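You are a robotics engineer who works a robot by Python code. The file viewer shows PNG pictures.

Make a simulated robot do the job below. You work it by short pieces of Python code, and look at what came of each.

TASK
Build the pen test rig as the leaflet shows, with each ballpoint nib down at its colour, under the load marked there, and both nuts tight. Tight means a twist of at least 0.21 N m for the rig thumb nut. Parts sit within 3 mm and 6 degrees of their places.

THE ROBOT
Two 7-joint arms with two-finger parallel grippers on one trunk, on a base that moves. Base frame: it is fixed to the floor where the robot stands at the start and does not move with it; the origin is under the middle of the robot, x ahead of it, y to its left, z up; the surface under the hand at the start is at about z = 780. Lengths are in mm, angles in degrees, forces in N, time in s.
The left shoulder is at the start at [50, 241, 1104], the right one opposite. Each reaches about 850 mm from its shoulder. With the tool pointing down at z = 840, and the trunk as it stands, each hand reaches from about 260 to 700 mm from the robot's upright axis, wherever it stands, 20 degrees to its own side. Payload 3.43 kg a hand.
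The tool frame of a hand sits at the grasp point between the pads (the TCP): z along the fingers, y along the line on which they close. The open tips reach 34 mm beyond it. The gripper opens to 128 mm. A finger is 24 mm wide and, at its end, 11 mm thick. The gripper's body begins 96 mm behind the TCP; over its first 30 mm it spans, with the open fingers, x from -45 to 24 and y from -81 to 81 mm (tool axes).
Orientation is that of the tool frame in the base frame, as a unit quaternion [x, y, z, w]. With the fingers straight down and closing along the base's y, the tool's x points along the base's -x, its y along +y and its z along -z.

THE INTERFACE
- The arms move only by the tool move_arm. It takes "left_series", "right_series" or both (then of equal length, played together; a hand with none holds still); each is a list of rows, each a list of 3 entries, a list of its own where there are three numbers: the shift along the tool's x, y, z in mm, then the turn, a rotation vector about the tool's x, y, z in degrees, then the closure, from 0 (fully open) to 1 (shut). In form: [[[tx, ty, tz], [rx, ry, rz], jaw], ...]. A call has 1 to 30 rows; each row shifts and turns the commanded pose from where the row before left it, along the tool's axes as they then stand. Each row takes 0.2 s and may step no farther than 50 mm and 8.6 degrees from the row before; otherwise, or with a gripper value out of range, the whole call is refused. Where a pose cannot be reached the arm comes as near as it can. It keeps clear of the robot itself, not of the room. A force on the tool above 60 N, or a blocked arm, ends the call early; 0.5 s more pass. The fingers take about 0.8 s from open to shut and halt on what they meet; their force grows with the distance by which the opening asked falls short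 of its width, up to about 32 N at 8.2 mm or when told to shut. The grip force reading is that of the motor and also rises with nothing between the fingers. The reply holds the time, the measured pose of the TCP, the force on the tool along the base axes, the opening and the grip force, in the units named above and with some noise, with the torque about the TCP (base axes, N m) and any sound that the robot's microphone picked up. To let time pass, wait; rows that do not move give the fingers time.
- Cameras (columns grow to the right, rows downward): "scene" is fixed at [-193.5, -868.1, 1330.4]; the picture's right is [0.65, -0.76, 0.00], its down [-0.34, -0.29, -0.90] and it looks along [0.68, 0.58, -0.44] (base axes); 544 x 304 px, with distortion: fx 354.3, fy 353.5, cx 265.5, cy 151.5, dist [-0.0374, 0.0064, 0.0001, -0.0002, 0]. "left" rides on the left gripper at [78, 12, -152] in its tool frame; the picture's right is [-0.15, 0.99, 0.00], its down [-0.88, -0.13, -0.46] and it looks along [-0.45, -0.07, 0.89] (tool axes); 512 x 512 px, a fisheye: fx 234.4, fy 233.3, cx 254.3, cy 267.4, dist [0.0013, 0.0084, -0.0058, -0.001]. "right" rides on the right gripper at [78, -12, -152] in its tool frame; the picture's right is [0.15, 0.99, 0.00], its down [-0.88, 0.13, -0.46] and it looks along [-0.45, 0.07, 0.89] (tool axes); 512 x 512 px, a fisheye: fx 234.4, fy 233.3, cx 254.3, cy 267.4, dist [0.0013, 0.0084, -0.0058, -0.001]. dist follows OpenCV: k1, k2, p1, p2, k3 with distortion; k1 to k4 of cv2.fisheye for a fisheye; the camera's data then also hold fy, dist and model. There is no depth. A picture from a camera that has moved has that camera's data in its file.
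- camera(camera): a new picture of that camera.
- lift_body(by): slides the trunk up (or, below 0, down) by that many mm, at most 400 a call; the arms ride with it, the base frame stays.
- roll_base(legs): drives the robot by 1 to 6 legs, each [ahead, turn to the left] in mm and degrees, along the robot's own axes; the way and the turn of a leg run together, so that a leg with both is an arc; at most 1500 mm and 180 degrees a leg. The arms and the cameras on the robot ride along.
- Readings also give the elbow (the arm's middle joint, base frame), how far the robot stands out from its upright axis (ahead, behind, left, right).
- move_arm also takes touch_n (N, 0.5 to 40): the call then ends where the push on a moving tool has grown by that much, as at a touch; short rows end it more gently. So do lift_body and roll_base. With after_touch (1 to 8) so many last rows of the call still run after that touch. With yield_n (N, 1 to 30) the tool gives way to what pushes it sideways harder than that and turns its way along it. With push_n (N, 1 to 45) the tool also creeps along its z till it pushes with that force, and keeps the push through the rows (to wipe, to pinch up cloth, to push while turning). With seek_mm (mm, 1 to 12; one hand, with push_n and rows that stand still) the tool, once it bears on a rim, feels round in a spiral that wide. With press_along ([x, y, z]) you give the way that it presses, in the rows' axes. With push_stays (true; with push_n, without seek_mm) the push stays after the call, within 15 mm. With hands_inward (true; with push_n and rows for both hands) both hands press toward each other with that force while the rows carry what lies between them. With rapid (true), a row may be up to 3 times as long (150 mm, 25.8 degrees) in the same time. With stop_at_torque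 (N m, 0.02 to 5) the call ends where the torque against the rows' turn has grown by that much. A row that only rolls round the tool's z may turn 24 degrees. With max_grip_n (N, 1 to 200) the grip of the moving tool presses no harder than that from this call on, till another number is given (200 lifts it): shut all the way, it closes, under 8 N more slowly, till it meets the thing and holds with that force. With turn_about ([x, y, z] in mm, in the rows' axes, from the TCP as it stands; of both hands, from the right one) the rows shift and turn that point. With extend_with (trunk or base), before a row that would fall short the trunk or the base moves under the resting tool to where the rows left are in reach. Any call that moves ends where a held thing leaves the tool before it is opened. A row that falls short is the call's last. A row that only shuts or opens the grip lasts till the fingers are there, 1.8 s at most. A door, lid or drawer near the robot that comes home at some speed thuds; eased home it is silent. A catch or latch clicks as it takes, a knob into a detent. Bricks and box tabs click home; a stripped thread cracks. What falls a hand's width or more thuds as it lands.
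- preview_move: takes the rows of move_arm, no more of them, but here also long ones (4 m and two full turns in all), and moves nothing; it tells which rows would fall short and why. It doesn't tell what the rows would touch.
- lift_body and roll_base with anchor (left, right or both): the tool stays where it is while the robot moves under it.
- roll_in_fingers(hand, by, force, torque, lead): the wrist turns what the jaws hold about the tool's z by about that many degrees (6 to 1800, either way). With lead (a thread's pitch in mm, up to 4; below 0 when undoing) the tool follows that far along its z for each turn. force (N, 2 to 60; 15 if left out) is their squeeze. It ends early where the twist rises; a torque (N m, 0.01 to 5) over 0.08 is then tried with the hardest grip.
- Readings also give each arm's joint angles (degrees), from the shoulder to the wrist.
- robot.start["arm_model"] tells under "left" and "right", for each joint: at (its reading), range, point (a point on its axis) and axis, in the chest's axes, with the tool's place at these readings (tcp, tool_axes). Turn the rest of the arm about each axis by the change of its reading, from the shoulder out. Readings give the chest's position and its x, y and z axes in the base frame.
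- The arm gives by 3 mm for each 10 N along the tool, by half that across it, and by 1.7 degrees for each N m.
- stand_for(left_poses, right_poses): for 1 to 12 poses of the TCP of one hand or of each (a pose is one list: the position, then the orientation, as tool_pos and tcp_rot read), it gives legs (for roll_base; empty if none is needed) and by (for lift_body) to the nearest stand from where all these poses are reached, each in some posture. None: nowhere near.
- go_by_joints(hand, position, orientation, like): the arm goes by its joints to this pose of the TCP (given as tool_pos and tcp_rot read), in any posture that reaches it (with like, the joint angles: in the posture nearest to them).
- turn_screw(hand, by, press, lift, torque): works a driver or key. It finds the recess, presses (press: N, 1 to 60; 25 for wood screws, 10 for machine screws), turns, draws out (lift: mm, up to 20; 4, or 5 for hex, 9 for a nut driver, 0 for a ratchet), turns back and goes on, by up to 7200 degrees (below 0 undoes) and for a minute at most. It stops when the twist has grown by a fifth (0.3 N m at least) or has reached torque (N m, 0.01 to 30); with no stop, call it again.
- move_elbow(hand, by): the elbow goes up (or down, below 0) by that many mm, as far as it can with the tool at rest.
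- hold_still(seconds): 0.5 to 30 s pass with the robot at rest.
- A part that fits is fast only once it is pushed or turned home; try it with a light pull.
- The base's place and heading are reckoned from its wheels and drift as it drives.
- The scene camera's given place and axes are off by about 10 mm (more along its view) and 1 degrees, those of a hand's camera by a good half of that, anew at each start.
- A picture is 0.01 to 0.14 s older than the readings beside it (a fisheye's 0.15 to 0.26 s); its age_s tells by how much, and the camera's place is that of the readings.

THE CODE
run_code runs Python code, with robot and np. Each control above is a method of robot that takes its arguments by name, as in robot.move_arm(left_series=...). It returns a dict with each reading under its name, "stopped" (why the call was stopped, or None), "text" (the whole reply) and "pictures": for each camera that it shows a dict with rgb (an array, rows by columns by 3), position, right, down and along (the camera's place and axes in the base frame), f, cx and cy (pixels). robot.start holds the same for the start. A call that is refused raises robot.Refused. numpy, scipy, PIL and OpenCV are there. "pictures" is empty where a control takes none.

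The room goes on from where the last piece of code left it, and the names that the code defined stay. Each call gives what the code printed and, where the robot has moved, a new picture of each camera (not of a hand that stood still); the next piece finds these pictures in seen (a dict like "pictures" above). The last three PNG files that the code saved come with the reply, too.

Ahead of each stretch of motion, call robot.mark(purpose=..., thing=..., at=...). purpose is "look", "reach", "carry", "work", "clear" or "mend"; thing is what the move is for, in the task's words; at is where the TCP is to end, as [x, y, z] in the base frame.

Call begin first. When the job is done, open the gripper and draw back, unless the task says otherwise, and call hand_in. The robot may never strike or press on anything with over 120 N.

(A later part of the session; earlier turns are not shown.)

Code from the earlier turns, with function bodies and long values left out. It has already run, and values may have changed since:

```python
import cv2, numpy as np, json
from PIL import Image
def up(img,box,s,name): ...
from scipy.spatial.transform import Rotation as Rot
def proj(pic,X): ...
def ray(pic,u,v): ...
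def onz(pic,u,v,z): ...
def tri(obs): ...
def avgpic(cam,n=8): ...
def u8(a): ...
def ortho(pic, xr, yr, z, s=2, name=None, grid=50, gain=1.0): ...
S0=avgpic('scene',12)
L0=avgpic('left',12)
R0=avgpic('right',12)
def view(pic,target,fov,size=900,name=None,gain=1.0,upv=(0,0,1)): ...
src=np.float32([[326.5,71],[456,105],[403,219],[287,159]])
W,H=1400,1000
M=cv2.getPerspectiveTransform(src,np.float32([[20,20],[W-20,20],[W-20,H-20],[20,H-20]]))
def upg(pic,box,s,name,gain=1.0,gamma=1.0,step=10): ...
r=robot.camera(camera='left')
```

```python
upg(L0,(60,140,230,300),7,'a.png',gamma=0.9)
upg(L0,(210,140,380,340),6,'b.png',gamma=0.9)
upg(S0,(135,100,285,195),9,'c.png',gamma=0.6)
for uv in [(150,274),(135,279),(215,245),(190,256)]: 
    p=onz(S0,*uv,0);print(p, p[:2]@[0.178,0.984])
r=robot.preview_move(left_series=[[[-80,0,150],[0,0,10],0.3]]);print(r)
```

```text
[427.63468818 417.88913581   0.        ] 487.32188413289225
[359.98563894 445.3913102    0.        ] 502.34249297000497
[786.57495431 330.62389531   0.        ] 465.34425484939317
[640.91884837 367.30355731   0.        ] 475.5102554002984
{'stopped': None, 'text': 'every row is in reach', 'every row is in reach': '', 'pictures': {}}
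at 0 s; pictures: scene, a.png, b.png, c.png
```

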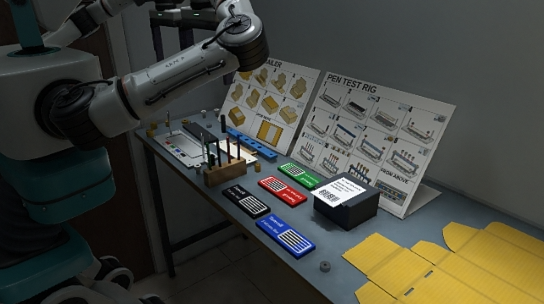

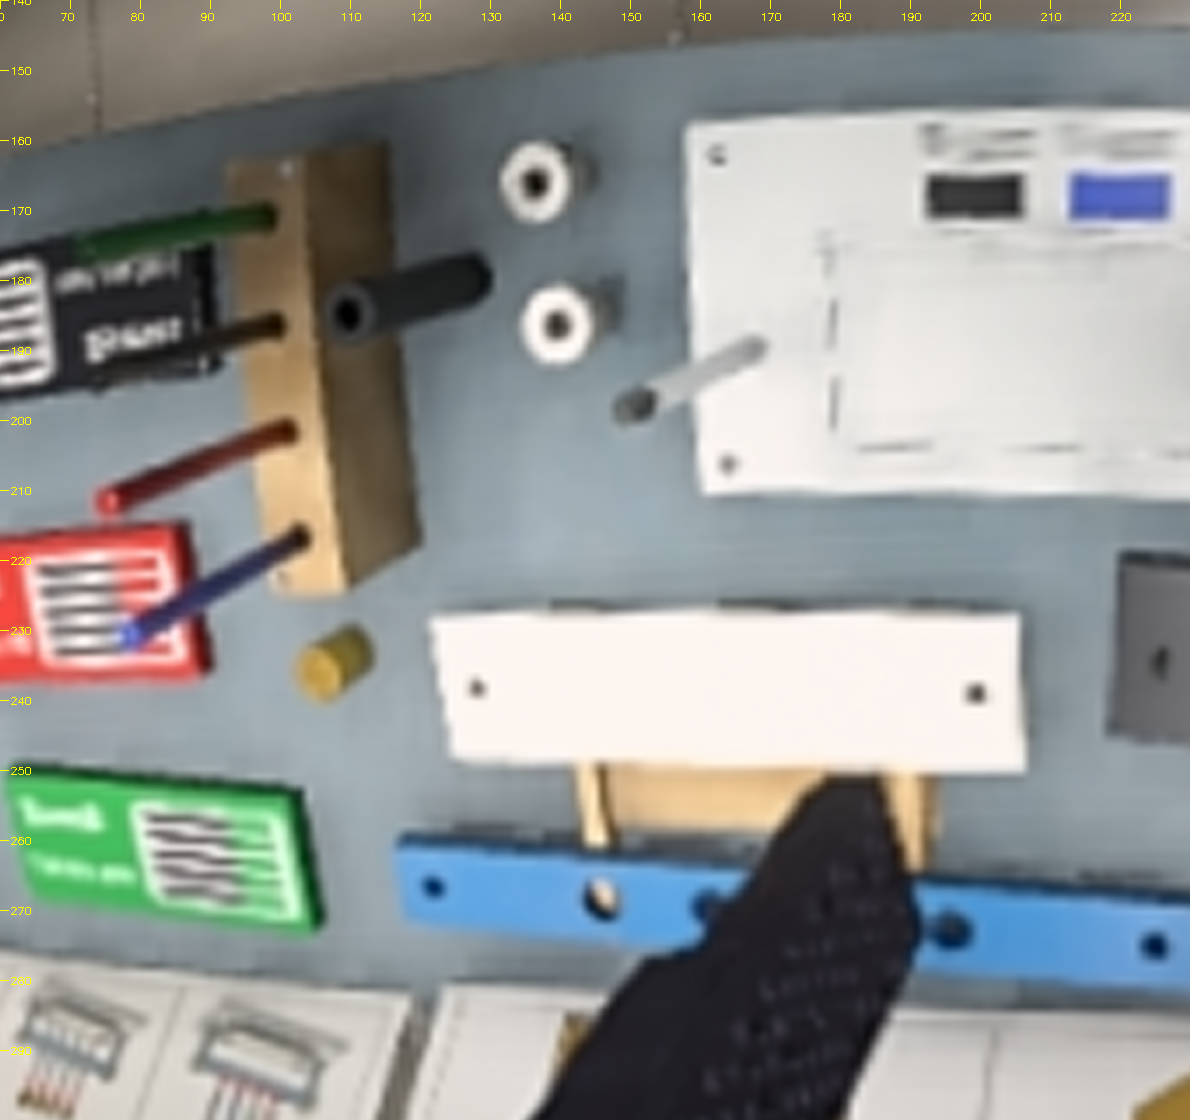

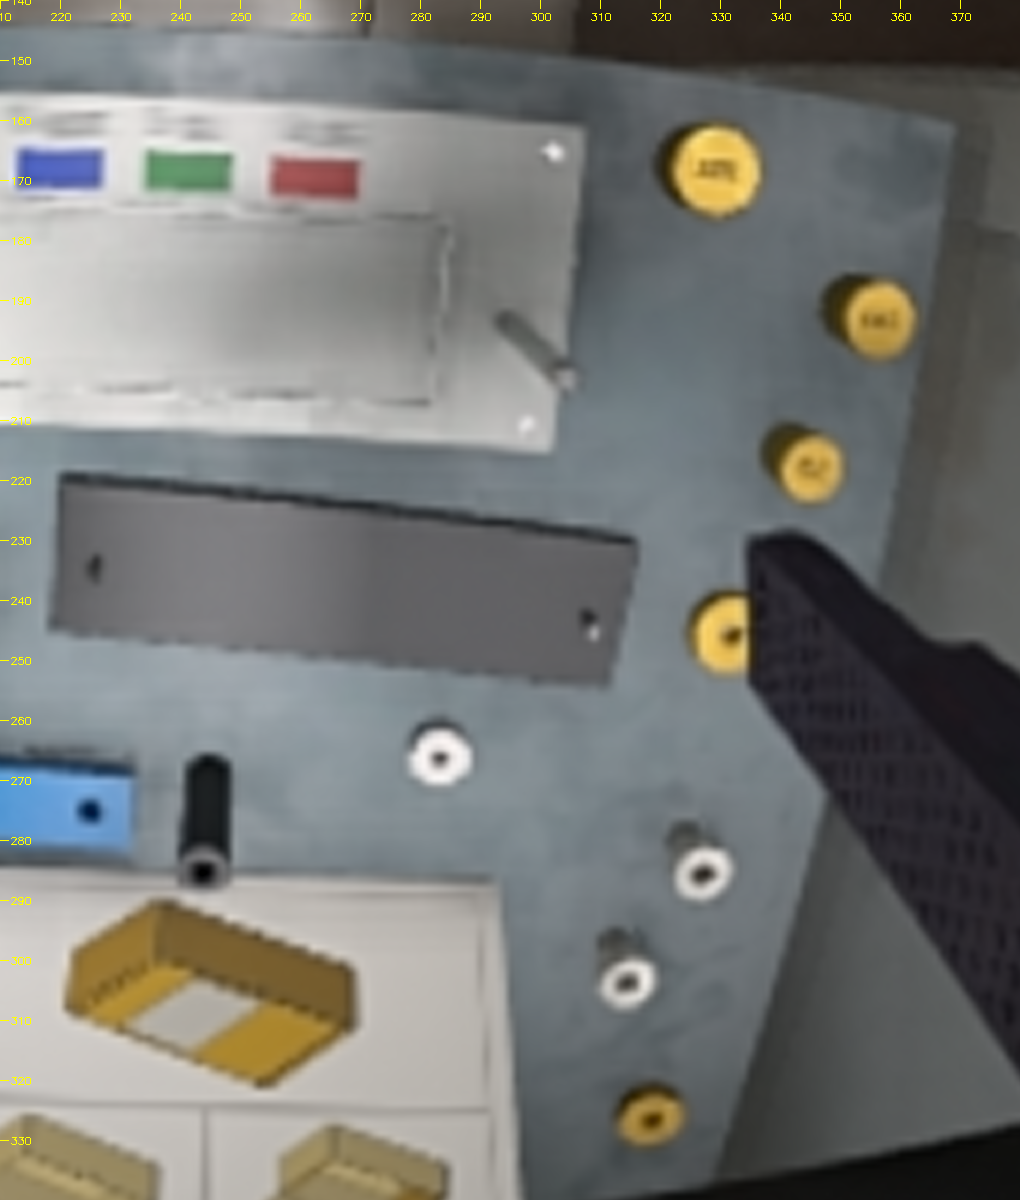

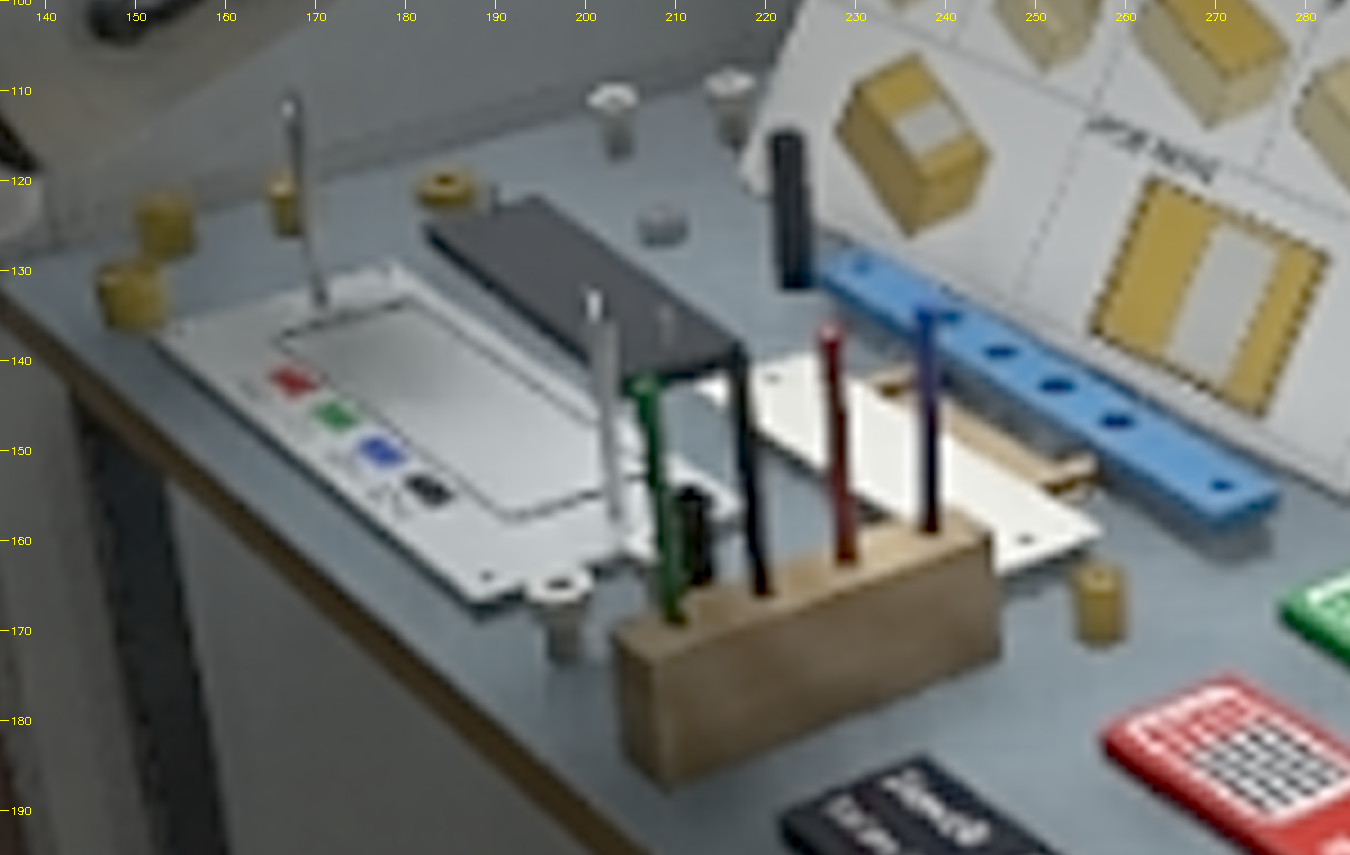

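```python
upg(R0,(205,160,345,320),8,'a.png',gamma=0.9)
upg(R0,(320,190,460,330),8,'b.png',gamma=0.7)
upg(L0,(160,210,370,360),6,'c.png',gamma=0.5)
```

```text
at 0 s; pictures: a.png, b.png, c.png
```

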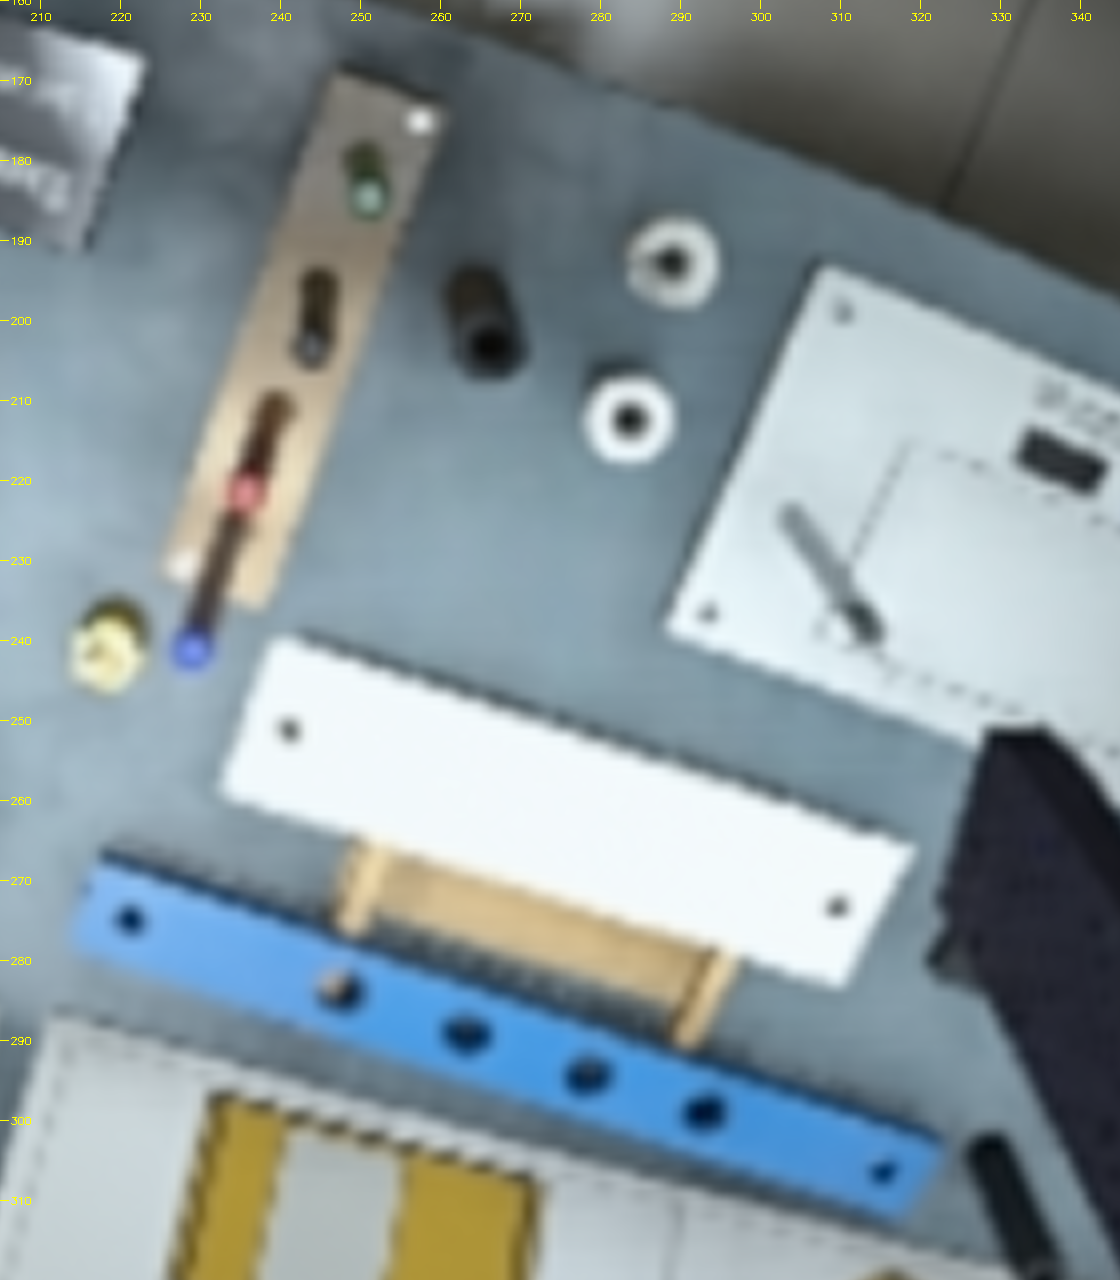

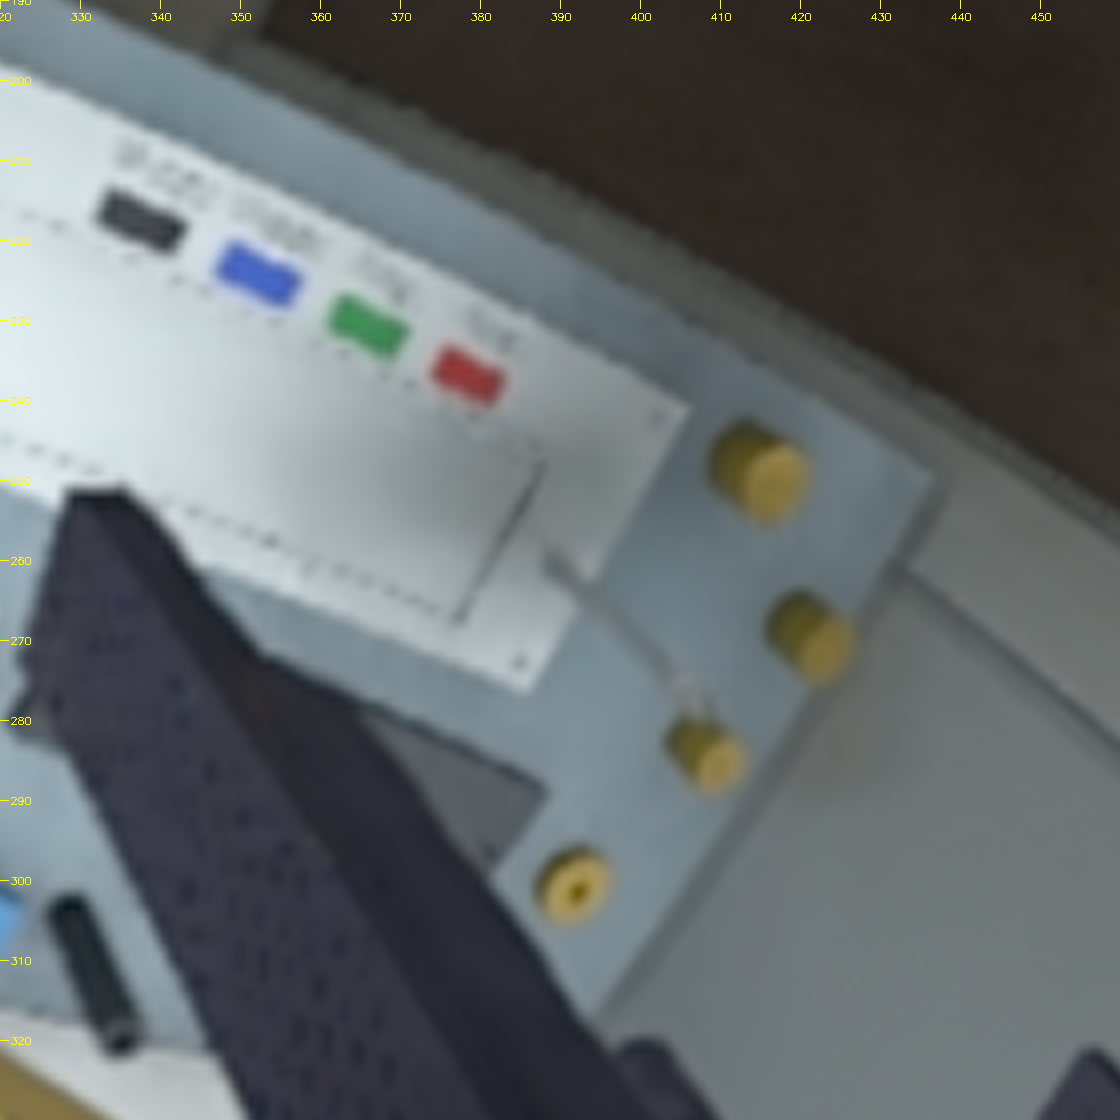

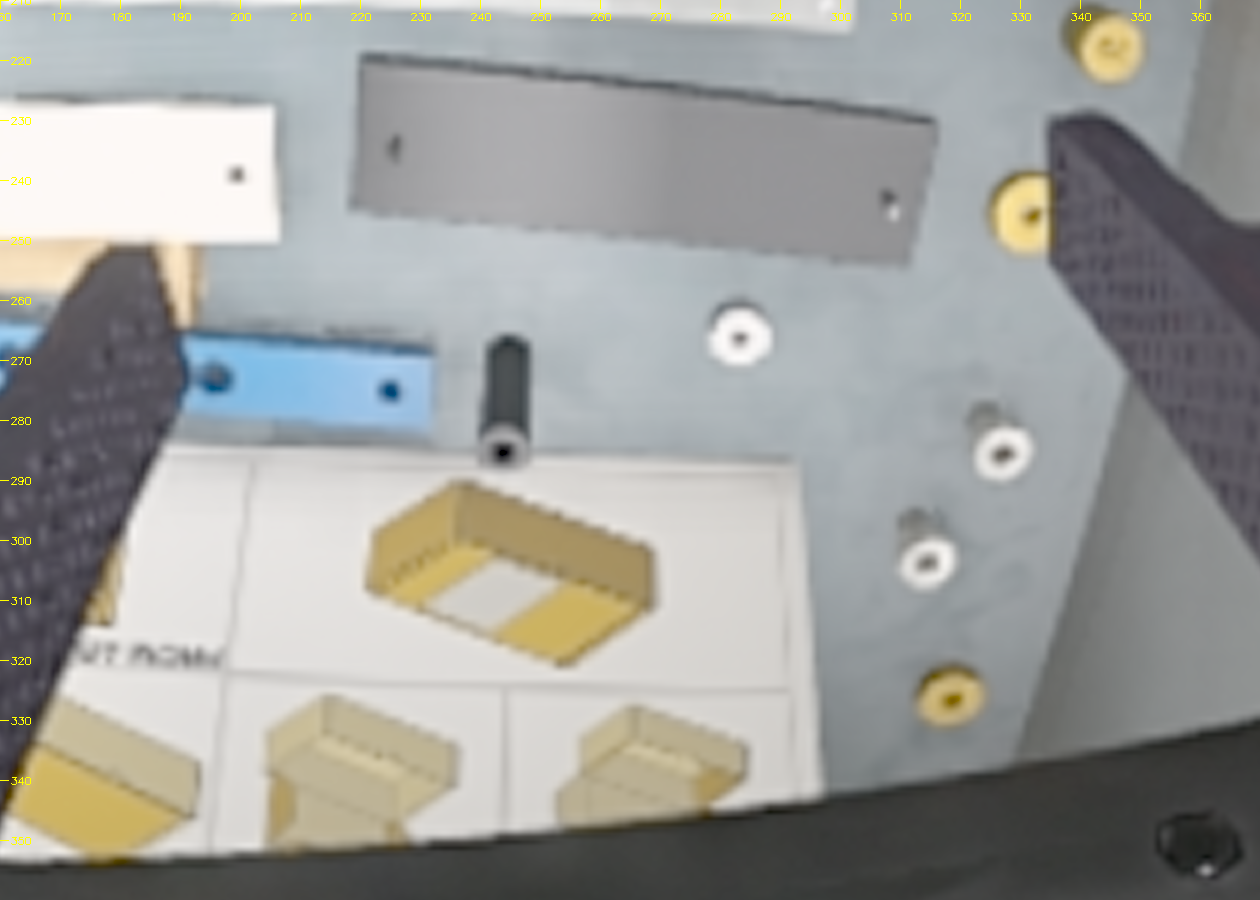

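```python
from scipy.optimize import least_squares
F={
'scrNR':dict(L=(162.4,162),R=(310.4,199),S=(189.1,163.9)),
'scrFR':dict(L=(164,206.2),R=(293.6,236.6)),
'scrNL':dict(L=(302.2,165),R=(402.2,241.8)),
'scrFL':dict(L=(297.7,210.5),R=(384.9,272.6),S=(178.2,130.8)),
'black':dict(L=(199.3,168),R=(337.7,217.5),S=(182.6,154.2)),
'blue':dict(L=(220,168),R=(352.4,224.4),S=(177.2,150)),
'green':dict(L=(241.3,168.6),R=(366,230.8),S=(172.3,146)),
'red':dict(L=(262.4,169.5),R=(378.6,237),S=(167.5,142.3)),
'cardR':dict(L=(128.2,238.2),R=(241.2,251.3),S=(249,159.8)),
'cardL':dict(L=(199.4,239),R=(309.8,273.3),S=(220.8,142)),
'barR':dict(L=(121.9,266.7),R=(221.3,274.9),S=(270.6,153.9)),
'barL':dict(L=(225,275),R=(315.4,306.4),S=(231,129.5)),
'barH1':dict(L=(195.6,272.9),R=(293,299)),
'barH4':dict(L=(146,268.4),R=(247.5,283.6),S=(259,146.7)),
'bushA':dict(L=(136.5,166),R=(289.1,192.8),S=(197.2,164.9)),
'bushB':dict(L=(139.5,186.3),R=(283.7,212.3)),
'bushC':dict(L=(327,285.5),S=(203.1,110.8)),
'bushD':dict(L=(314.5,303.6),S=(216,109)),
'spR':dict(L=(109.7,184.7),R=(266.3,203.2),S=(211.7,154.8)),
'spL':dict(L=(243.9,285.3),R=(335.2,319.6),S=(222.3,114.8)),
'nut1':dict(L=(331.7,245.7),R=(392.2,301.2),S=(184.8,120)),
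'ring1':dict(L=(283.3,266.2),S=(208.6,123.8)),
'w125':dict(L=(329.5,168.2),R=(417.2,250.2),S=(149.3,130)),
'w100':dict(L=(356.6,193.2),R=(423.6,271.2),S=(153.2,122)),
'w75':dict(L=(345.2,218),R=(410,285.4)),
'w50':dict(L=(106,236),R=(218.4,242),S=(257,163.6)),
'penB':dict(L=(78.5,230.8),R=(229,241.2),S=(237.8,134.5)),
'penR':dict(L=(75.5,211.3),R=(235.7,221.6),S=(227,136.5)),
'penK':dict(R=(244.1,203.2),S=(216.6,139.4)),
'penG':dict(R=(251.1,184.5),S=(206.5,142.3)),
'penBb':dict(L=(102.7,216.7),S=(238.5,158.5)),
'penRb':dict(L=(100.7,201.3),R=(239.5,211),S=(229,162)),
'penKb':dict(L=(99,186.2),R=(245,195.5),S=(219.6,165.5)),
'penGb':dict(L=(98,170.8),R=(250.7,180),S=(210,169)),
'studR':dict(L=(150,198),R=(313.8,239.2),S=(201,133)),
'studL':dict(L=(304.3,203),S=(167.3,111)),
'studRb':dict(L=(168,189.4),R=(304,224.7)),
'studLb':dict(L=(294.2,193.3),R=(389,260.5),S=(170.6,133.5)),
'plNL':dict(L=(316,231),R=(388.5,288.8),S=(182,125.3)),
'plNR':dict(L=(220,221),S=(205,142)),
'plFR':dict(L=(218,244.6),S=(217.5,138.5)),
'plFL':dict(L=(311.5,254.5),S=(194.5,121.7)),
'tabC':dict(L=(369,161),R=(437,249.5)),
}
def corr(pic,c):
    p=dict(pic);B=np.stack([pic['right'],pic['down'],pic['along']],1)
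    u,_,vt=np.linalg.svd(B);B=u@vt
    p['position']=pic['position']+B@c[:3];B=B@Rot.from_rotvec(np.radians(c[3:])).as_matrix()
    p['right'],p['down'],p['along']=B.T
    return p
C0=dict(L=L0,R=R0,S=S0);names=list(F)
X0=np.array([tri([(C0[k],*v) for k,v in F[n].items()])[0] for n in names])
def res(x):
    cs={k:corr(C0[k],x[6*i:6*i+6]) for i,k in enumerate('LRS')};X=x[18:].reshape(-1,3)
    r=[x[:3]/3.5,x[3:6]/0.4,x[6:9]/3.5,x[9:12]/0.4,x[12:15]/[7,7,15],x[15:18]/0.8]
    for i,n in enumerate(names):
        for k,v in F[n].items(): r.append((proj(cs[k],X[i])-v)/0.35)
    r.append([(X[names.index('tabC'),2]-780)/4])
    return np.concatenate(r)
sol=least_squares(res,np.r_[np.zeros(18),X0.ravel()],loss='soft_l1');x=sol.x
print(np.round(x[:18].reshape(3,6),2),np.sqrt(np.mean(sol.fun**2)))
cs={k:corr(C0[k],x[6*i:6*i+6]) for i,k in enumerate('LRS')}
X=dict(zip(names,x[18:].reshape(-1,3)))
ang=np.radians(-10.3);Ta=np.array([np.cos(ang),np.sin(ang),0]);Tb=np.array([-np.sin(ang),np.cos(ang),0])
for n in names: print(n,np.round(X[n],1),'ab',np.round([X[n]@Ta,X[n]@Tb],1))
for n,uv,z in [('nut2',(318.5,326.4),790),('edge',(357,238),780),('edge',(343,287),780),('edge',(330,335),780),('leaf',(293,286.5),781),('leafR',(123,280.5),781),('tabf',(160,145),780),('tabf',(80,158),780),('door',(311,80),0),('door',(308,145),0)]:
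    p=onz(cs['L'],*uv,z);print(n,np.round(p,1),np.round([p@Ta,p@Tb],1))
for uv in [(150,274),(215,245),(190,256)]: 
    p=onz(cs['S'],*uv,0);print(p, p@Tb)
print(onz(cs['S'],325,264.5,790),onz(cs['R'],79,141.5,790))
```

```text
[[-0.64  0.27  2.37 -0.17  0.32  0.12]
 [ 1.29 -0.46 -3.55 -0.08 -0.09  0.04]
 [ 2.43 -1.59  4.77 -0.69 -0.38  0.61]] 0.3938643050710146
scrNR [399.3 -40.1 788.4] ab [400.  32.]
scrFR [489.  -58.7 787.8] ab [491.6  29.7]
scrNL [451.8 226.5 786.4] ab [404.1 303.6]
scrFL [543.2 208.5 786. ] ab [497.2 302.3]
black [428.3  31.  787.6] ab [415.9 107. ]
blue [436.4  70.6 788. ] ab [416.8 147.5]
green [444.6 110.2 787.8] ab [417.8 187.9]
red [452.4 149.4 788.1] ab [418.4 227.9]
cardR [ 541.  -167.9  787.4] ab [562.3 -68.5]
cardL [5.731e+02 1.000e-01 7.888e+02] ab [563.8 102.5]
barR [ 603.2 -207.1  797. ] ab [630.5 -95.9]
barL [662.   38.3 796.5] ab [644.5 156.1]
barH1 [646.9 -25.8 796.2] ab [641.1  90.2]
barH4 [ 618.  -143.1  796.7] ab [633.6 -30.3]
bushA [392.7 -89.9 804.9] ab [402.4 -18.2]
bushB [434.5 -93.5 805.1] ab [444.3 -14.3]
bushC [718.2 262.  804.6] ab [659.8 386.2]
bushD [763.8 231.7 806. ] ab [710.  364.6]
spR [ 413.4 -135.1  846.3] ab [430.9 -59. ]
spL [664.1  81.7 844.8] ab [638.8 199.1]
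nut1 [629.6 278.1 786.1] ab [569.8 386.2]
ring1 [663.5 167.4 786.7] ab [622.9 283.3]
w125 [461.3 276.9 798.6] ab [404.3 354.9]
w100 [514.6 330.7 800.9] ab [447.2 417.4]
w75 [565.2 305.2 798.6] ab [501.6 401.4]
w50 [ 521.  -219.6  799.2] ab [ 551.9 -122.9]
penB [ 473.4 -191.   908.8] ab [ 499.9 -103.3]
penR [ 437.7 -183.   910.1] ab [ 463.4 -101.8]
penK [ 405.8 -173.9  910.9] ab [430.4 -98.6]
penG [ 374.9 -167.3  911.5] ab [398.8 -97.6]
penBb [ 472.3 -188.8  827.1] ab [ 498.5 -101.3]
penRb [ 439.6 -182.   827. ] ab [ 465.  -100.4]
penKb [ 407.9 -175.6  826.9] ab [432.7 -99.9]
penGb [ 376.6 -169.   826.5] ab [400.8 -99. ]
studR [457.5 -41.4 877.5] ab [457.5  41.1]
studL [507.5 205.9 878.6] ab [462.5 293.3]
studRb [457.4 -41.5 787.8] ab [457.4  41. ]
studLb [506.5 204.5 788.7] ab [461.8 291.8]
plNL [591.4 244.6 784.7] ab [538.1 346.4]
plNR [542.7  50.4 785.1] ab [524.9 146.6]
plFR [592.4  36.3 785.9] ab [576.3 141.6]
plFL [644.3 231.8 785.8] ab [592.5 343.3]
tabC [450.5 372.7 779.2] ab [376.6 447.2]
nut2 [854.6 246.5 790. ] [796.8 395.4]
edge [620.7 341.2 780. ] [549.7 446.7]
edge [746.2 310.9 780. ] [678.6 439.3]
edge [905.3 283.7 780. ] [839.9 441. ]
leaf [723.4 186.  781. ] [678.5 312.3]
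leafR [ 648.5 -234.1  781. ] [ 679.9 -114.4]
tabf [362.8 -41.3 780. ] [364.4  24.3]
tabf [ 324.3 -248.   780. ] [ 363.5 -186. ]
door [ 32.9 489.6   0. ] [-55.2 487.6]
door [394.8 424.    0. ] [312.6 487.7]
[404.34284674 413.63134895   0.        ] 479.2630921127408
[756.40424684 321.70756307   0.        ] 451.7700127509664
[613.94373375 360.16198952   0.        ] 464.13249226906254
[ 300.13413416 -603.58221031  790.        ] [ 304.38889212 -589.48629424  790.        ]
at 0 s; pictures: none, as the robot has not moved
```

```python
AM=robot.start['arm_model']
def fk(hand,q):
    m=AM[hand];R=np.eye(3);t=np.zeros(3);pts=[]
    for i in range(7):
        p=np.array(m['point'][i]);a=np.array(m['axis'][i]);a=a/np.linalg.norm(a)
        pts.append(R@p+t)
        Ri=Rot.from_rotvec(a*np.radians(q[i]-m['at'][i])).as_matrix()
        t=R@(p-Ri@p)+t;R=R@Ri
    return R@np.array(m['tcp'])+t,R@np.array(m['tool_axes']).T,np.array(pts)
def Rface(face,tilt=0,roll=0):
    # hand pointing down; 'face' = direction in which the camera looks (deg about z); tilt>0: fingers lean toward 'face'
    return (Rot.from_euler('z',face,degrees=True)*Rot.from_euler('y',-tilt,degrees=True)*Rot.from_euler('x',roll,degrees=True)*Rot.from_quat([0,1,0,0])).as_matrix()
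def ik(hand,p,R,q0,w=None,extra=None):
    rg=np.array(AM[hand]['range'])
    q0=np.clip(q0,rg[:,0]+.1,rg[:,1]-.1)
    def f(q):
        P,Q,pts=fk(hand,q)
        r=[P-p,np.degrees(Rot.from_matrix(Q@R.T).as_rotvec())*4,(q-q0)*0.003]
        if extra: r.append(extra(q,pts))
        return np.concatenate(r)
    s=least_squares(f,q0,bounds=(rg[:,0],rg[:,1]))
    return s.x,np.linalg.norm(s.fun[:6])
def track(hand,q,p1,R1,n=12):
    # least-joint-motion following of a straight line
    p0,R0_,_=fk(hand,q);rv=Rot.from_matrix(R1@R0_.T).as_rotvec();out=[]
    for i in range(1,n+1):
        q,e=ik(hand,p0+(p1-p0)*i/n,Rot.from_rotvec(rv*i/n).as_matrix()@R0_,q);out.append((q,e))
    return out
print(Rface(0).round(2),Rface(90,10).round(2))
qL=np.array(AM['left']['at']);qR=np.array(AM['right']['at'])
tl={'plate':(558,245,816,90),'rigC':(460,167,824,90),'card':(563,17,820,90),'ring1':(623,283,816,90),'spL':(639,199,855,90),'studLhi':(462,292,960,90),'bar':(637,30,820,90),'nut1':(570,386,816,90),'studR':(458,41,900,90),'bushD':(710,365,825,90),'w100':(447,417,818,90),'w125':(404,355,818,90),'penTop':(460,228,960,90)}
for a0,b0,zc in [(110,0,1104),(110,-40,1104),(110,-40,1180)]:
  print(a0,b0,zc)
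  for n,(a,b,z,f) in tl.items():
    p=np.array([a-a0,b-b0,z-zc]);q,e=track('left',qL,p,Rface(f),5)[-1]
    el=fk('left',q)[2][3]
    q2,e2=ik('left',p,Rface(f),q,extra=lambda q,pts:[0.01*(pts[3][1]-100)]);el2=fk('left',q2)[2][3]
    print('  ',n,np.round(q).astype(int),round(e,1),'elbow b',round(el[1]+b0),'z',round(el[2]+zc),'| min',round(el2[1]+b0),np.round(q2).astype(int))
```

```text
[[-1.  0.  0.]
 [ 0.  1.  0.]
 [ 0.  0. -1.]] [[-0.   -1.    0.  ]
 [-0.98  0.    0.17]
 [-0.17  0.   -0.98]]
110 0 1104
   plate [ 83  52 -90 105  84 -85 144] 0.0 elbow b 474 z 1078 | min 411 [ 124   35 -147  105  112  -51  138]
   rigC [ 84  48 -92 126  83 -87 169] 0.0 elbow b 457 z 1079 | min 359 [ 131   24 -147  126  107  -42  165]
   card [ 85  15 -92  89  85 -86 165] 0.0 elbow b 300 z 1077 | min 182 [ 125   -9 -147   89  147  -43  142]
   ring1 [ 83  48 -89  88  86 -85 130] 0.0 elbow b 459 z 1077 | min 398 [  48   32  -31   88   50 -115  118]
   spL [ 88  36 -89  84  88 -90 138] 0.0 elbow b 407 z 1093 | min 362 [  60   26  -44   84   57 -115  130]
   studLhi [ 102   70  -84  124  103 -102  146] 0.0 elbow b 525 z 1131 | min 513 [  71   64  -48  124   97 -115  149]
   bar [ 85  10 -91  70  86 -86 149] 0.0 elbow b 277 z 1077 | min 193 [ 115   -7 -147   70  146  -54  133]
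   nut1 [ 83  66 -90  96  86 -84 120] 0.0 elbow b 517 z 1085 | min 460 [  35   46  -18   96   55 -115  109]
   studR [ 129   13 -123  115  120  -58  172] 0.0 elbow b 295 z 1288 | min 183 [ 151   -9 -145  115  164  -37  138]
   bushD [ 84  38 -88  52  87 -87 104] 0.0 elbow b 418 z 1080 | min 192 [ 81 -13  81  52 -79 -91  51]
   w100 [ 83  90 -93 120  85 -81 121] 0.0 elbow b 551 z 1100 | min 551 [ 83  90 -93 120  85 -81 121]
   w125 [ 83  90 -94 134  82 -82 135] 0.0 elbow b 551 z 1100 | min 551 [ 83  90 -94 134  82 -82 135]
   penTop [103  59 -85 126 105 -99 158] 0.0 elbow b 496 z 1145 | min 479 [  76   53  -54  126   98 -115  162]
110 -40 1104
   plate [ 83  58 -90 105  85 -85 138] 0.0 elbow b 452 z 1081 | min 402 [ 124   42 -147  105  109  -54  134]
   rigC [ 84  56 -92 128  83 -86 162] 0.0 elbow b 446 z 1082 | min 376 [ 130   36 -147  128  101  -49  161]
   card [ 85  22 -92  94  85 -86 163] 0.0 elbow b 297 z 1076 | min 181 [ 125   -2 -147   94  140  -43  143]
   ring1 [ 83  52 -89  86  86 -85 124] 0.0 elbow b 434 z 1079 | min 371 [  46   35  -27   86   49 -115  112]
   spL [ 87  41 -88  84  88 -90 133] 0.0 elbow b 390 z 1093 | min 344 [  59   30  -41   84   57 -115  125]
   studLhi [ 101   76  -83  123  102 -103  138] 0.0 elbow b 497 z 1125 | min 488 [  65   70  -42  123   96 -115  140]
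   bar [ 85  17 -91  75  86 -86 148] 0.0 elbow b 273 z 1076 | min 186 [ 116   -1 -147   75  142  -52  132]
   nut1 [ 82  69 -90  92  87 -83 113] 0.0 elbow b 484 z 1087 | min 425 [  34   47  -13   92   52 -115  101]
   studR [ 126   23 -121  120  114  -62  172] 0.0 elbow b 305 z 1268 | min 186 [ 150   -1 -147  120  154  -37  141]
   bushD [ 84  40 -87  47  87 -86  97] 0.0 elbow b 383 z 1081 | min 187 [ 83  -6  83  47 -80 -90  50]
   w100 [ 84  93 -94 115  86 -81 112] 0.0 elbow b 512 z 1102 | min 512 [ 87  93 -97 115  86 -81 112]
   w125 [ 84  95 -95 130  83 -81 126] 0.0 elbow b 512 z 1103 | min 508 [ 140  100 -147  130   80  -89  124]
   penTop [ 102   66  -84  126  104 -101  151] 0.0 elbow b 476 z 1136 | min 463 [  73   60  -50  126   98 -115  154]
110 -40 1180
   plate [ 74  55 -93 101  78 -76 137] 0.0 elbow b 444 z 1126 | min 392 [ 112   40 -147  101  103  -46  137]
   rigC [ 73  54 -95 123  71 -80 162] 0.0 elbow b 440 z 1120 | min 368 [ 115   35 -147  123   86  -44  170]
   card [ 76  20 -94  90  77 -81 161] 0.0 elbow b 290 z 1107 | min 181 [ 112   -2 -147   90  128  -39  151]
   ring1 [ 75  50 -91  82  82 -77 123] 0.0 elbow b 425 z 1124 | min 375 [ 108   36 -147   82  117  -49  118]
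   spL [ 80  40 -90  82  83 -82 132] 0.0 elbow b 385 z 1135 | min 319 [ 112   24 -147   82  125  -51  124]
   studLhi [ 91  78 -88 125  92 -92 138] 0.0 elbow b 500 z 1182 | min 475 [  35   64  -22  125   81 -115  136]
   bar [ 77  15 -93  70  80 -80 146] 0.0 elbow b 264 z 1111 | min 183 [ 106   -1 -147   70  135  -48  135]
   nut1 [ 74  66 -92  88  84 -73 112] 0.0 elbow b 477 z 1140 | min 451 [ 111   56 -147   88  107  -52  110]
   studR [  54   24  -62  120   66 -115  172] 0.0 elbow b 312 z 1019 | min 311 [  54   24  -61  120   65 -115  172]
   bushD [ 77  36 -88  41  87 -79  94] 0.0 elbow b 368 z 1122 | min 202 [ 75  -4  82  41 -75 -83  53]
   w100 [ 75  89 -99 111  81 -68 114] 0.0 elbow b 511 z 1170 | min 511 [  76   89 -100  111   81  -68  114]
   w125 [  74   90 -101  126   73  -68  128] 0.0 elbow b 511 z 1171 | min 511 [  74   90 -101  126   73  -68  128]
   penTop [ 92  68 -88 128  92 -92 151] 0.0 elbow b 480 z 1184 | min 454 [  48   57  -38  128   82 -115  150]
at 0 s; pictures: none, as the robot has not moved
```

```python
for s in [(24,205),(44,208),(83.5,196)]:
    for r_ in [(303,40.5),(331.5,58.5),(412,91)]:
        P_,e=tri([(cs['S'],*s),(cs['R'],*r_)]);print(s,r_,P_.round(0),e)
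upg(S0,(0,100,180,304),5,'a.png',gamma=0.5)
upg(R0,(240,0,460,150),5,'b.png',gamma=0.6)
def quatR(R): return Rot.from_matrix(R).as_quat()
def ab2xy(a,b,z): return a*Ta+b*Tb+np.array([0,0,z])
def pose(a,b,z,f,t=0): return [float(v) for v in np.r_[ab2xy(a,b,z),quatR(Rface(f-10.3,t))]]
print(robot.stand_for(left_poses=[pose(797,395,816,90)])['text'])
print(robot.stand_for(left_poses=[pose(797,395,816,90),pose(447,417,818,90),pose(458,41,900,90)])['text'])
```

```text
(24, 205) (303, 40.5) [  3. -82. 846.] [array([38.4,  7. ]), array([ 22.9, -25.7])]
(24, 205) (331.5, 58.5) [ 13. -12. 809.] [array([34.8,  6.6]), array([ 21.7, -22.4])]
(24, 205) (412, 91) [  9. 236. 703.] [array([9.8, 3.7]), array([ 7.5, -4.4])]
(44, 208) (303, 40.5) [ 19. -87. 835.] [array([27.5,  5.6]), array([ 18.2, -18.6])]
(44, 208) (331.5, 58.5) [ 30. -18. 797.] [array([23.9,  5.2]), array([ 16.6, -15.5])]
(44, 208) (412, 91) [ 33. 215. 701.] [array([0.8, 0.4]), array([ 0.7, -0.4])]
(83.5, 196) (303, 40.5) [  70. -106.  858.] [array([10.3,  2.6]), array([ 8.7, -7.7])]
(83.5, 196) (331.5, 58.5) [ 84. -45. 826.] [array([7.2, 2. ]), array([ 6.4, -5.1])]
(83.5, 196) (412, 91) [100. 134. 768.] [array([-11.,  -6.]), array([-12.4,   4.9])]
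legs: [[0.0, 26.6], [167.7, 0.0], [0.0, -86.6]]
by: 0.0
legs: [[0.0, 26.6], [167.7, 0.0], [0.0, -86.6]]
by: -100.0
at 0 s; pictures: scene, a.png, b.png
```

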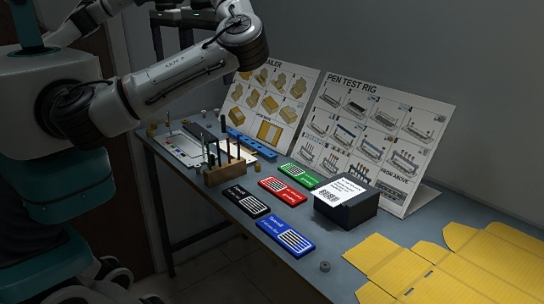

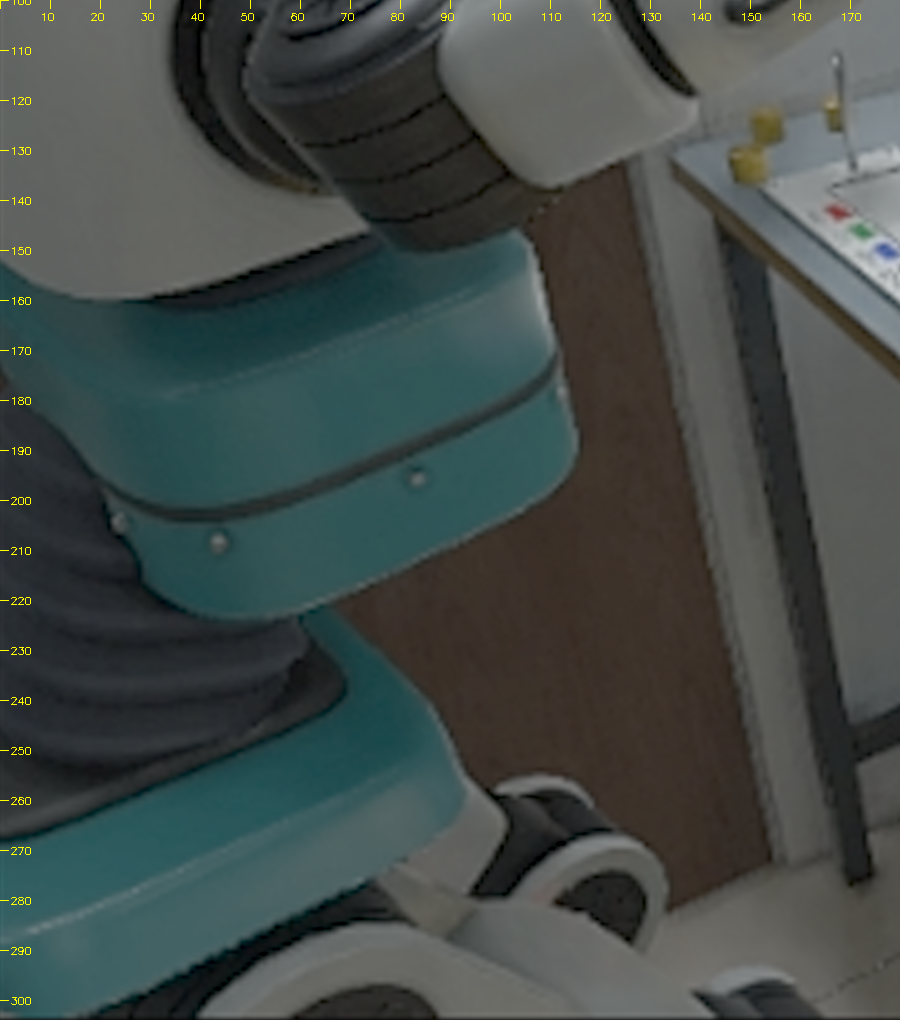

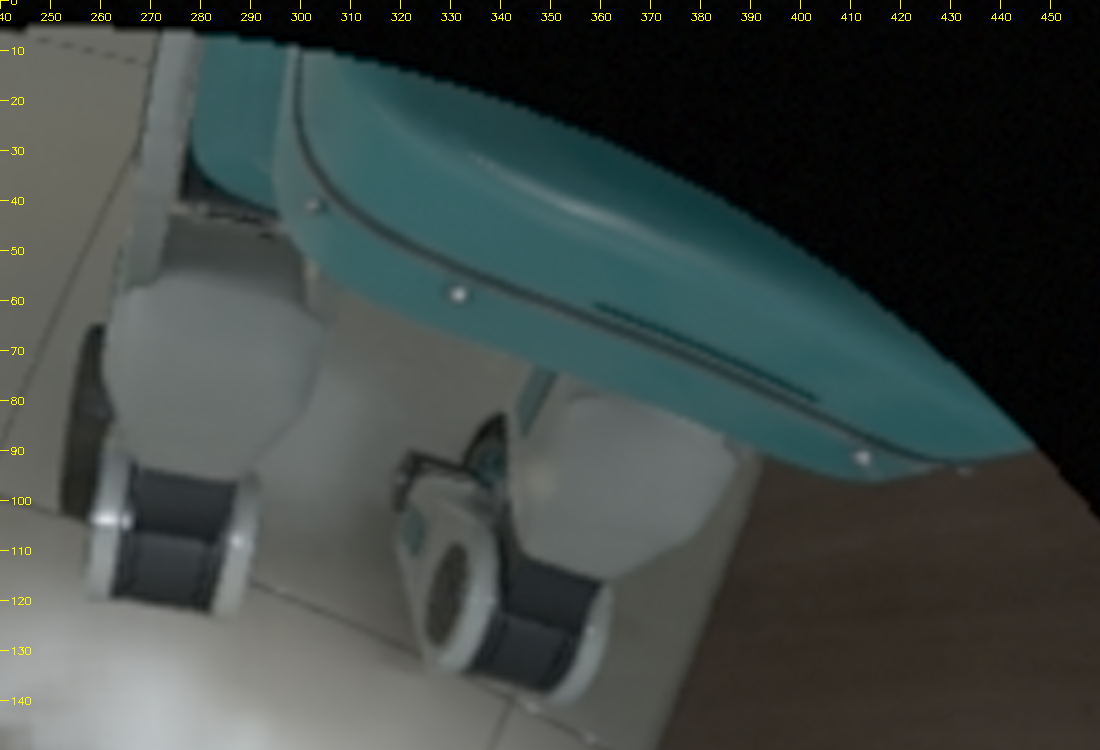

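```python
d1=ray(cs['R'],331.5,58.5);d2=ray(cs['R'],412,91);p=cs['R']['position']
for z in range(760,960,20): print(z,(p+d1*(z-p[2])/d1[2]).round(),(p+d2*(z-p[2])/d2[2]).round(),onz(cs['R'],303,40.5,z).round(),onz(cs['S'],83.5,196,z).round(),onz(cs['S'],44,208,z).round())
LU,LF,LW=311.,301.,236.
def swiv(w,side=1):
    # w: wrist from shoulder, chest axes (mirrored to the left arm); gives elbow, j1,j2,j3,j6 for all swivels
    w=np.array(w,float)*[1,side,1];D=np.linalg.norm(w)
    if D>LU+LF-3: return None
    n=w/D;m=(LU**2-LF**2+D*D)/(2*D);r=np.sqrt(LU**2-m*m)
    e=np.cross([0,0,1.],n);e/=np.linalg.norm(e);f=np.cross(n,e)
    s=np.radians(np.arange(-180,180,3.))
    E=m*n+r*(np.cos(s)[:,None]*e+np.sin(s)[:,None]*f);u=E/LU;v=(w-E)/LF
    j2=np.arcsin(u[:,1]);j1=np.arctan2(u[:,0],-u[:,2])
    e1=np.stack([np.cos(j1),0*j1,np.sin(j1)],1);e2=np.stack([-np.sin(j2)*np.sin(j1),np.cos(j2),np.sin(j2)*np.cos(j1)],1)
    j3=np.arctan2((v*e2).sum(1),(v*e1).sum(1));j6=np.arccos(-v[:,2])
    return E*[1,side,1],np.degrees(j1),np.degrees(j2),np.degrees(j3),np.degrees(j6),D
def evalst(a0,b0,th,zc,T):
    Rz=Rot.from_euler('z',th,degrees=True).as_matrix();S=np.array([a0,b0,zc])+Rz@[50,241,0];o={}
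    for n,(a,b,z) in T.items():
        r=swiv(Rz.T@(np.array([a,b,z+LW])-S))
        if r is None: o[n]=None;continue
        E,j1,j2,j3,j6,D=r;ok=(j1>-60)&(j1<165)&(j2>-20)&(abs(j3)<143)&(j3<0)&(j6<112)
        eb=(S+E@Rz.T)[:,1]
        o[n]=(round(D),round(eb[ok].min()),round(eb[ok].max())) if ok.any() else (round(D),'x')
    return o
T={k:v[:3] for k,v in tl.items()};T.update(nut2=(797,395,816),bushC=(660,386,825),w75=(502,401,818),penG=(399,-98,915),penB=(500,-103,915),bushA=(402,-18,825),spR=(431,-59,855),w50=(552,-123,818))
for st in [(130,-150,0,1104),(170,-150,-15,1104),(170,-100,-30,1104),(150,-100,-45,1104),(170,-150,-30,1104),(170,-220,0,1104),(190,-200,10,1104)]:
    print(st,evalst(*st,T))
```

```text
760 [ 66. -40. 760.] [ 66. 173. 760.] [  36. -107.  760.] [111.  90. 760.] [ 12. 117. 760.]
780 [ 77. -45. 780.] [ 77. 160. 780.] [  48. -109.  780.] [100.  56. 780.] [  5.  82. 780.]
800 [ 87. -50. 800.] [ 87. 146. 800.] [  59. -112.  800.] [ 90.  23. 800.] [ -2.  48. 800.]
820 [ 97. -55. 820.] [ 97. 133. 820.] [  71. -114.  820.] [ 79. -11. 820.] [ -9.  13. 820.]
840 [108. -60. 840.] [108. 120. 840.] [  83. -117.  840.] [ 69. -44. 840.] [-16. -21. 840.]
860 [118. -65. 860.] [118. 106. 860.] [  94. -119.  860.] [ 58. -78. 860.] [-23. -56. 860.]
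880 [129. -70. 880.] [129.  93. 880.] [ 106. -121.  880.] [  48. -112.  880.] [-30. -90. 880.]
900 [139. -75. 900.] [139.  79. 900.] [ 117. -124.  900.] [  37. -145.  900.] [ -37. -125.  900.]
920 [149. -80. 920.] [149.  66. 920.] [ 129. -126.  920.] [  27. -179.  920.] [ -45. -159.  920.]
940 [160. -85. 940.] [160.  53. 940.] [ 140. -129.  940.] [  16. -212.  940.] [ -52. -194.  940.]
(130, -150, 0, 1104) {'plate': (411, 334, 381), 'rigC': (293, 351, 391), 'card': (393, 203, 283), 'ring1': (486, 298, 361), 'spL': (472, 299, 336), 'studLhi': (358, 401, 402), 'bar': (464, 190, 258), 'nut1': (492, 331, 388), 'studR': (284, 266, 331), 'bushD': (598, 237, 288), 'w100': (424, 'x'), 'w125': (350, 'x'), 'penTop': (325, 394, 398), 'nut2': None, 'bushC': (565, 268, 342), 'w75': (450, 381, 401), 'penG': (293, 18, 195), 'penB': (377, 68, 196), 'bushA': (251, 161, 282), 'spR': (293, 99, 241), 'w50': (432, 64, 169)}
(170, -150, -15, 1104) {'plate': (332, 'x'), 'rigC': (209, 'x'), 'card': (291, 266, 306), 'ring1': (407, 'x'), 'spL': (381, 337, 362), 'studLhi': (301, 'x'), 'bar': (362, 253, 294), 'nut1': (432, 'x'), 'studR': (182, 324, 341), 'bushD': (523, 318, 352), 'w100': (388, 'x'), 'w125': (315, 'x'), 'penTop': (256, 'x'), 'nut2': None, 'bushC': (496, 370, 370), 'w75': (401, 'x'), 'penG': (211, 68, 148), 'penB': (283, 107, 192), 'bushA': (156, 171, 259), 'spR': (198, 114, 215), 'w50': (337, 82, 178)}
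(170, -100, -30, 1104) {'plate': (281, 'x'), 'rigC': (157, 'x'), 'card': (243, 294, 317), 'ring1': (355, 'x'), 'spL': (327, 'x'), 'studLhi': (261, 'x'), 'bar': (312, 283, 314), 'nut1': (387, 'x'), 'studR': (135, 316, 337), 'bushD': (472, 'x'), 'w100': (356, 'x'), 'w125': (285, 'x'), 'penTop': (213, 'x'), 'nut2': (560, 337, 345), 'bushC': (447, 'x'), 'w75': (363, 'x'), 'penG': (199, 52, 96), 'penB': (254, 128, 170), 'bushA': (130, 83, 199), 'spR': (173, 80, 164), 'w50': (305, 89, 168)}
(150, -100, -45, 1104) {'plate': (296, 'x'), 'rigC': (174, 'x'), 'card': (213, 'x'), 'ring1': (368, 'x'), 'spL': (328, 'x'), 'studLhi': (293, 'x'), 'bar': (285, 'x'), 'nut1': (414, 'x'), 'studR': (107, 'x'), 'bushD': (486, 'x'), 'w100': (396, 'x'), 'w125': (327, 'x'), 'penTop': (238, 'x'), 'nut2': (572, 'x'), 'bushC': (466, 'x'), 'w75': (397, 'x'), 'penG': (148, 9, 78), 'penB': (205, 140, 169), 'bushA': (82, 136, 213), 'spR': (121, 123, 157), 'w50': (257, 132, 167)}
(170, -150, -30, 1104) {'plate': (312, 'x'), 'rigC': (189, 'x'), 'card': (235, 'x'), 'ring1': (385, 'x'), 'spL': (347, 'x'), 'studLhi': (303, 'x'), 'bar': (307, 279, 296), 'nut1': (427, 'x'), 'studR': (128, 'x'), 'bushD': (503, 'x'), 'w100': (403, 'x'), 'w125': (333, 'x'), 'penTop': (249, 'x'), 'nut2': (590, 267, 282), 'bushC': (482, 'x'), 'w75': (407, 'x'), 'penG': (154, 51, 105), 'penB': (220, 152, 180), 'bushA': (96, 185, 244), 'spR': (135, 134, 188), 'w50': (273, 112, 173)}
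(170, -220, 0, 1104) {'plate': (409, 281, 327), 'rigC': (284, 'x'), 'card': (346, 223, 271), 'ring1': (483, 259, 313), 'spL': (455, 269, 301), 'studLhi': (375, 'x'), 'bar': (420, 191, 248), 'nut1': (508, 292, 326), 'studR': (241, 292, 312), 'bushD': (600, 204, 245), 'w100': (459, 'x'), 'w125': (385, 'x'), 'penTop': (330, 'x'), 'nut2': None, 'bushC': (573, 236, 289), 'w75': (476, 'x'), 'penG': (220, 36, 194), 'penB': (310, 90, 197), 'bushA': (191, 220, 282), 'spR': (226, 150, 242), 'w50': (365, 67, 171)}
(190, -200, 10, 1104) {'plate': (415, 300, 346), 'rigC': (292, 314, 355), 'card': (370, 192, 274), 'ring1': (490, 268, 328), 'spL': (468, 271, 311), 'studLhi': (373, 352, 357), 'bar': (443, 178, 249), 'nut1': (507, 285, 347), 'studR': (263, 249, 319), 'bushD': (605, 210, 247), 'w100': (450, 344, 354), 'w125': (375, 'x'), 'penTop': (332, 348, 357), 'nut2': None, 'bushC': (576, 236, 303), 'w75': (470, 313, 357), 'penG': (252, 32, 196), 'penB': (341, 19, 196), 'bushA': (219, 157, 283), 'spR': (256, 61, 242), 'w50': (396, 32, 169)}
at 0 s; pictures: none, as the robot has not moved
```

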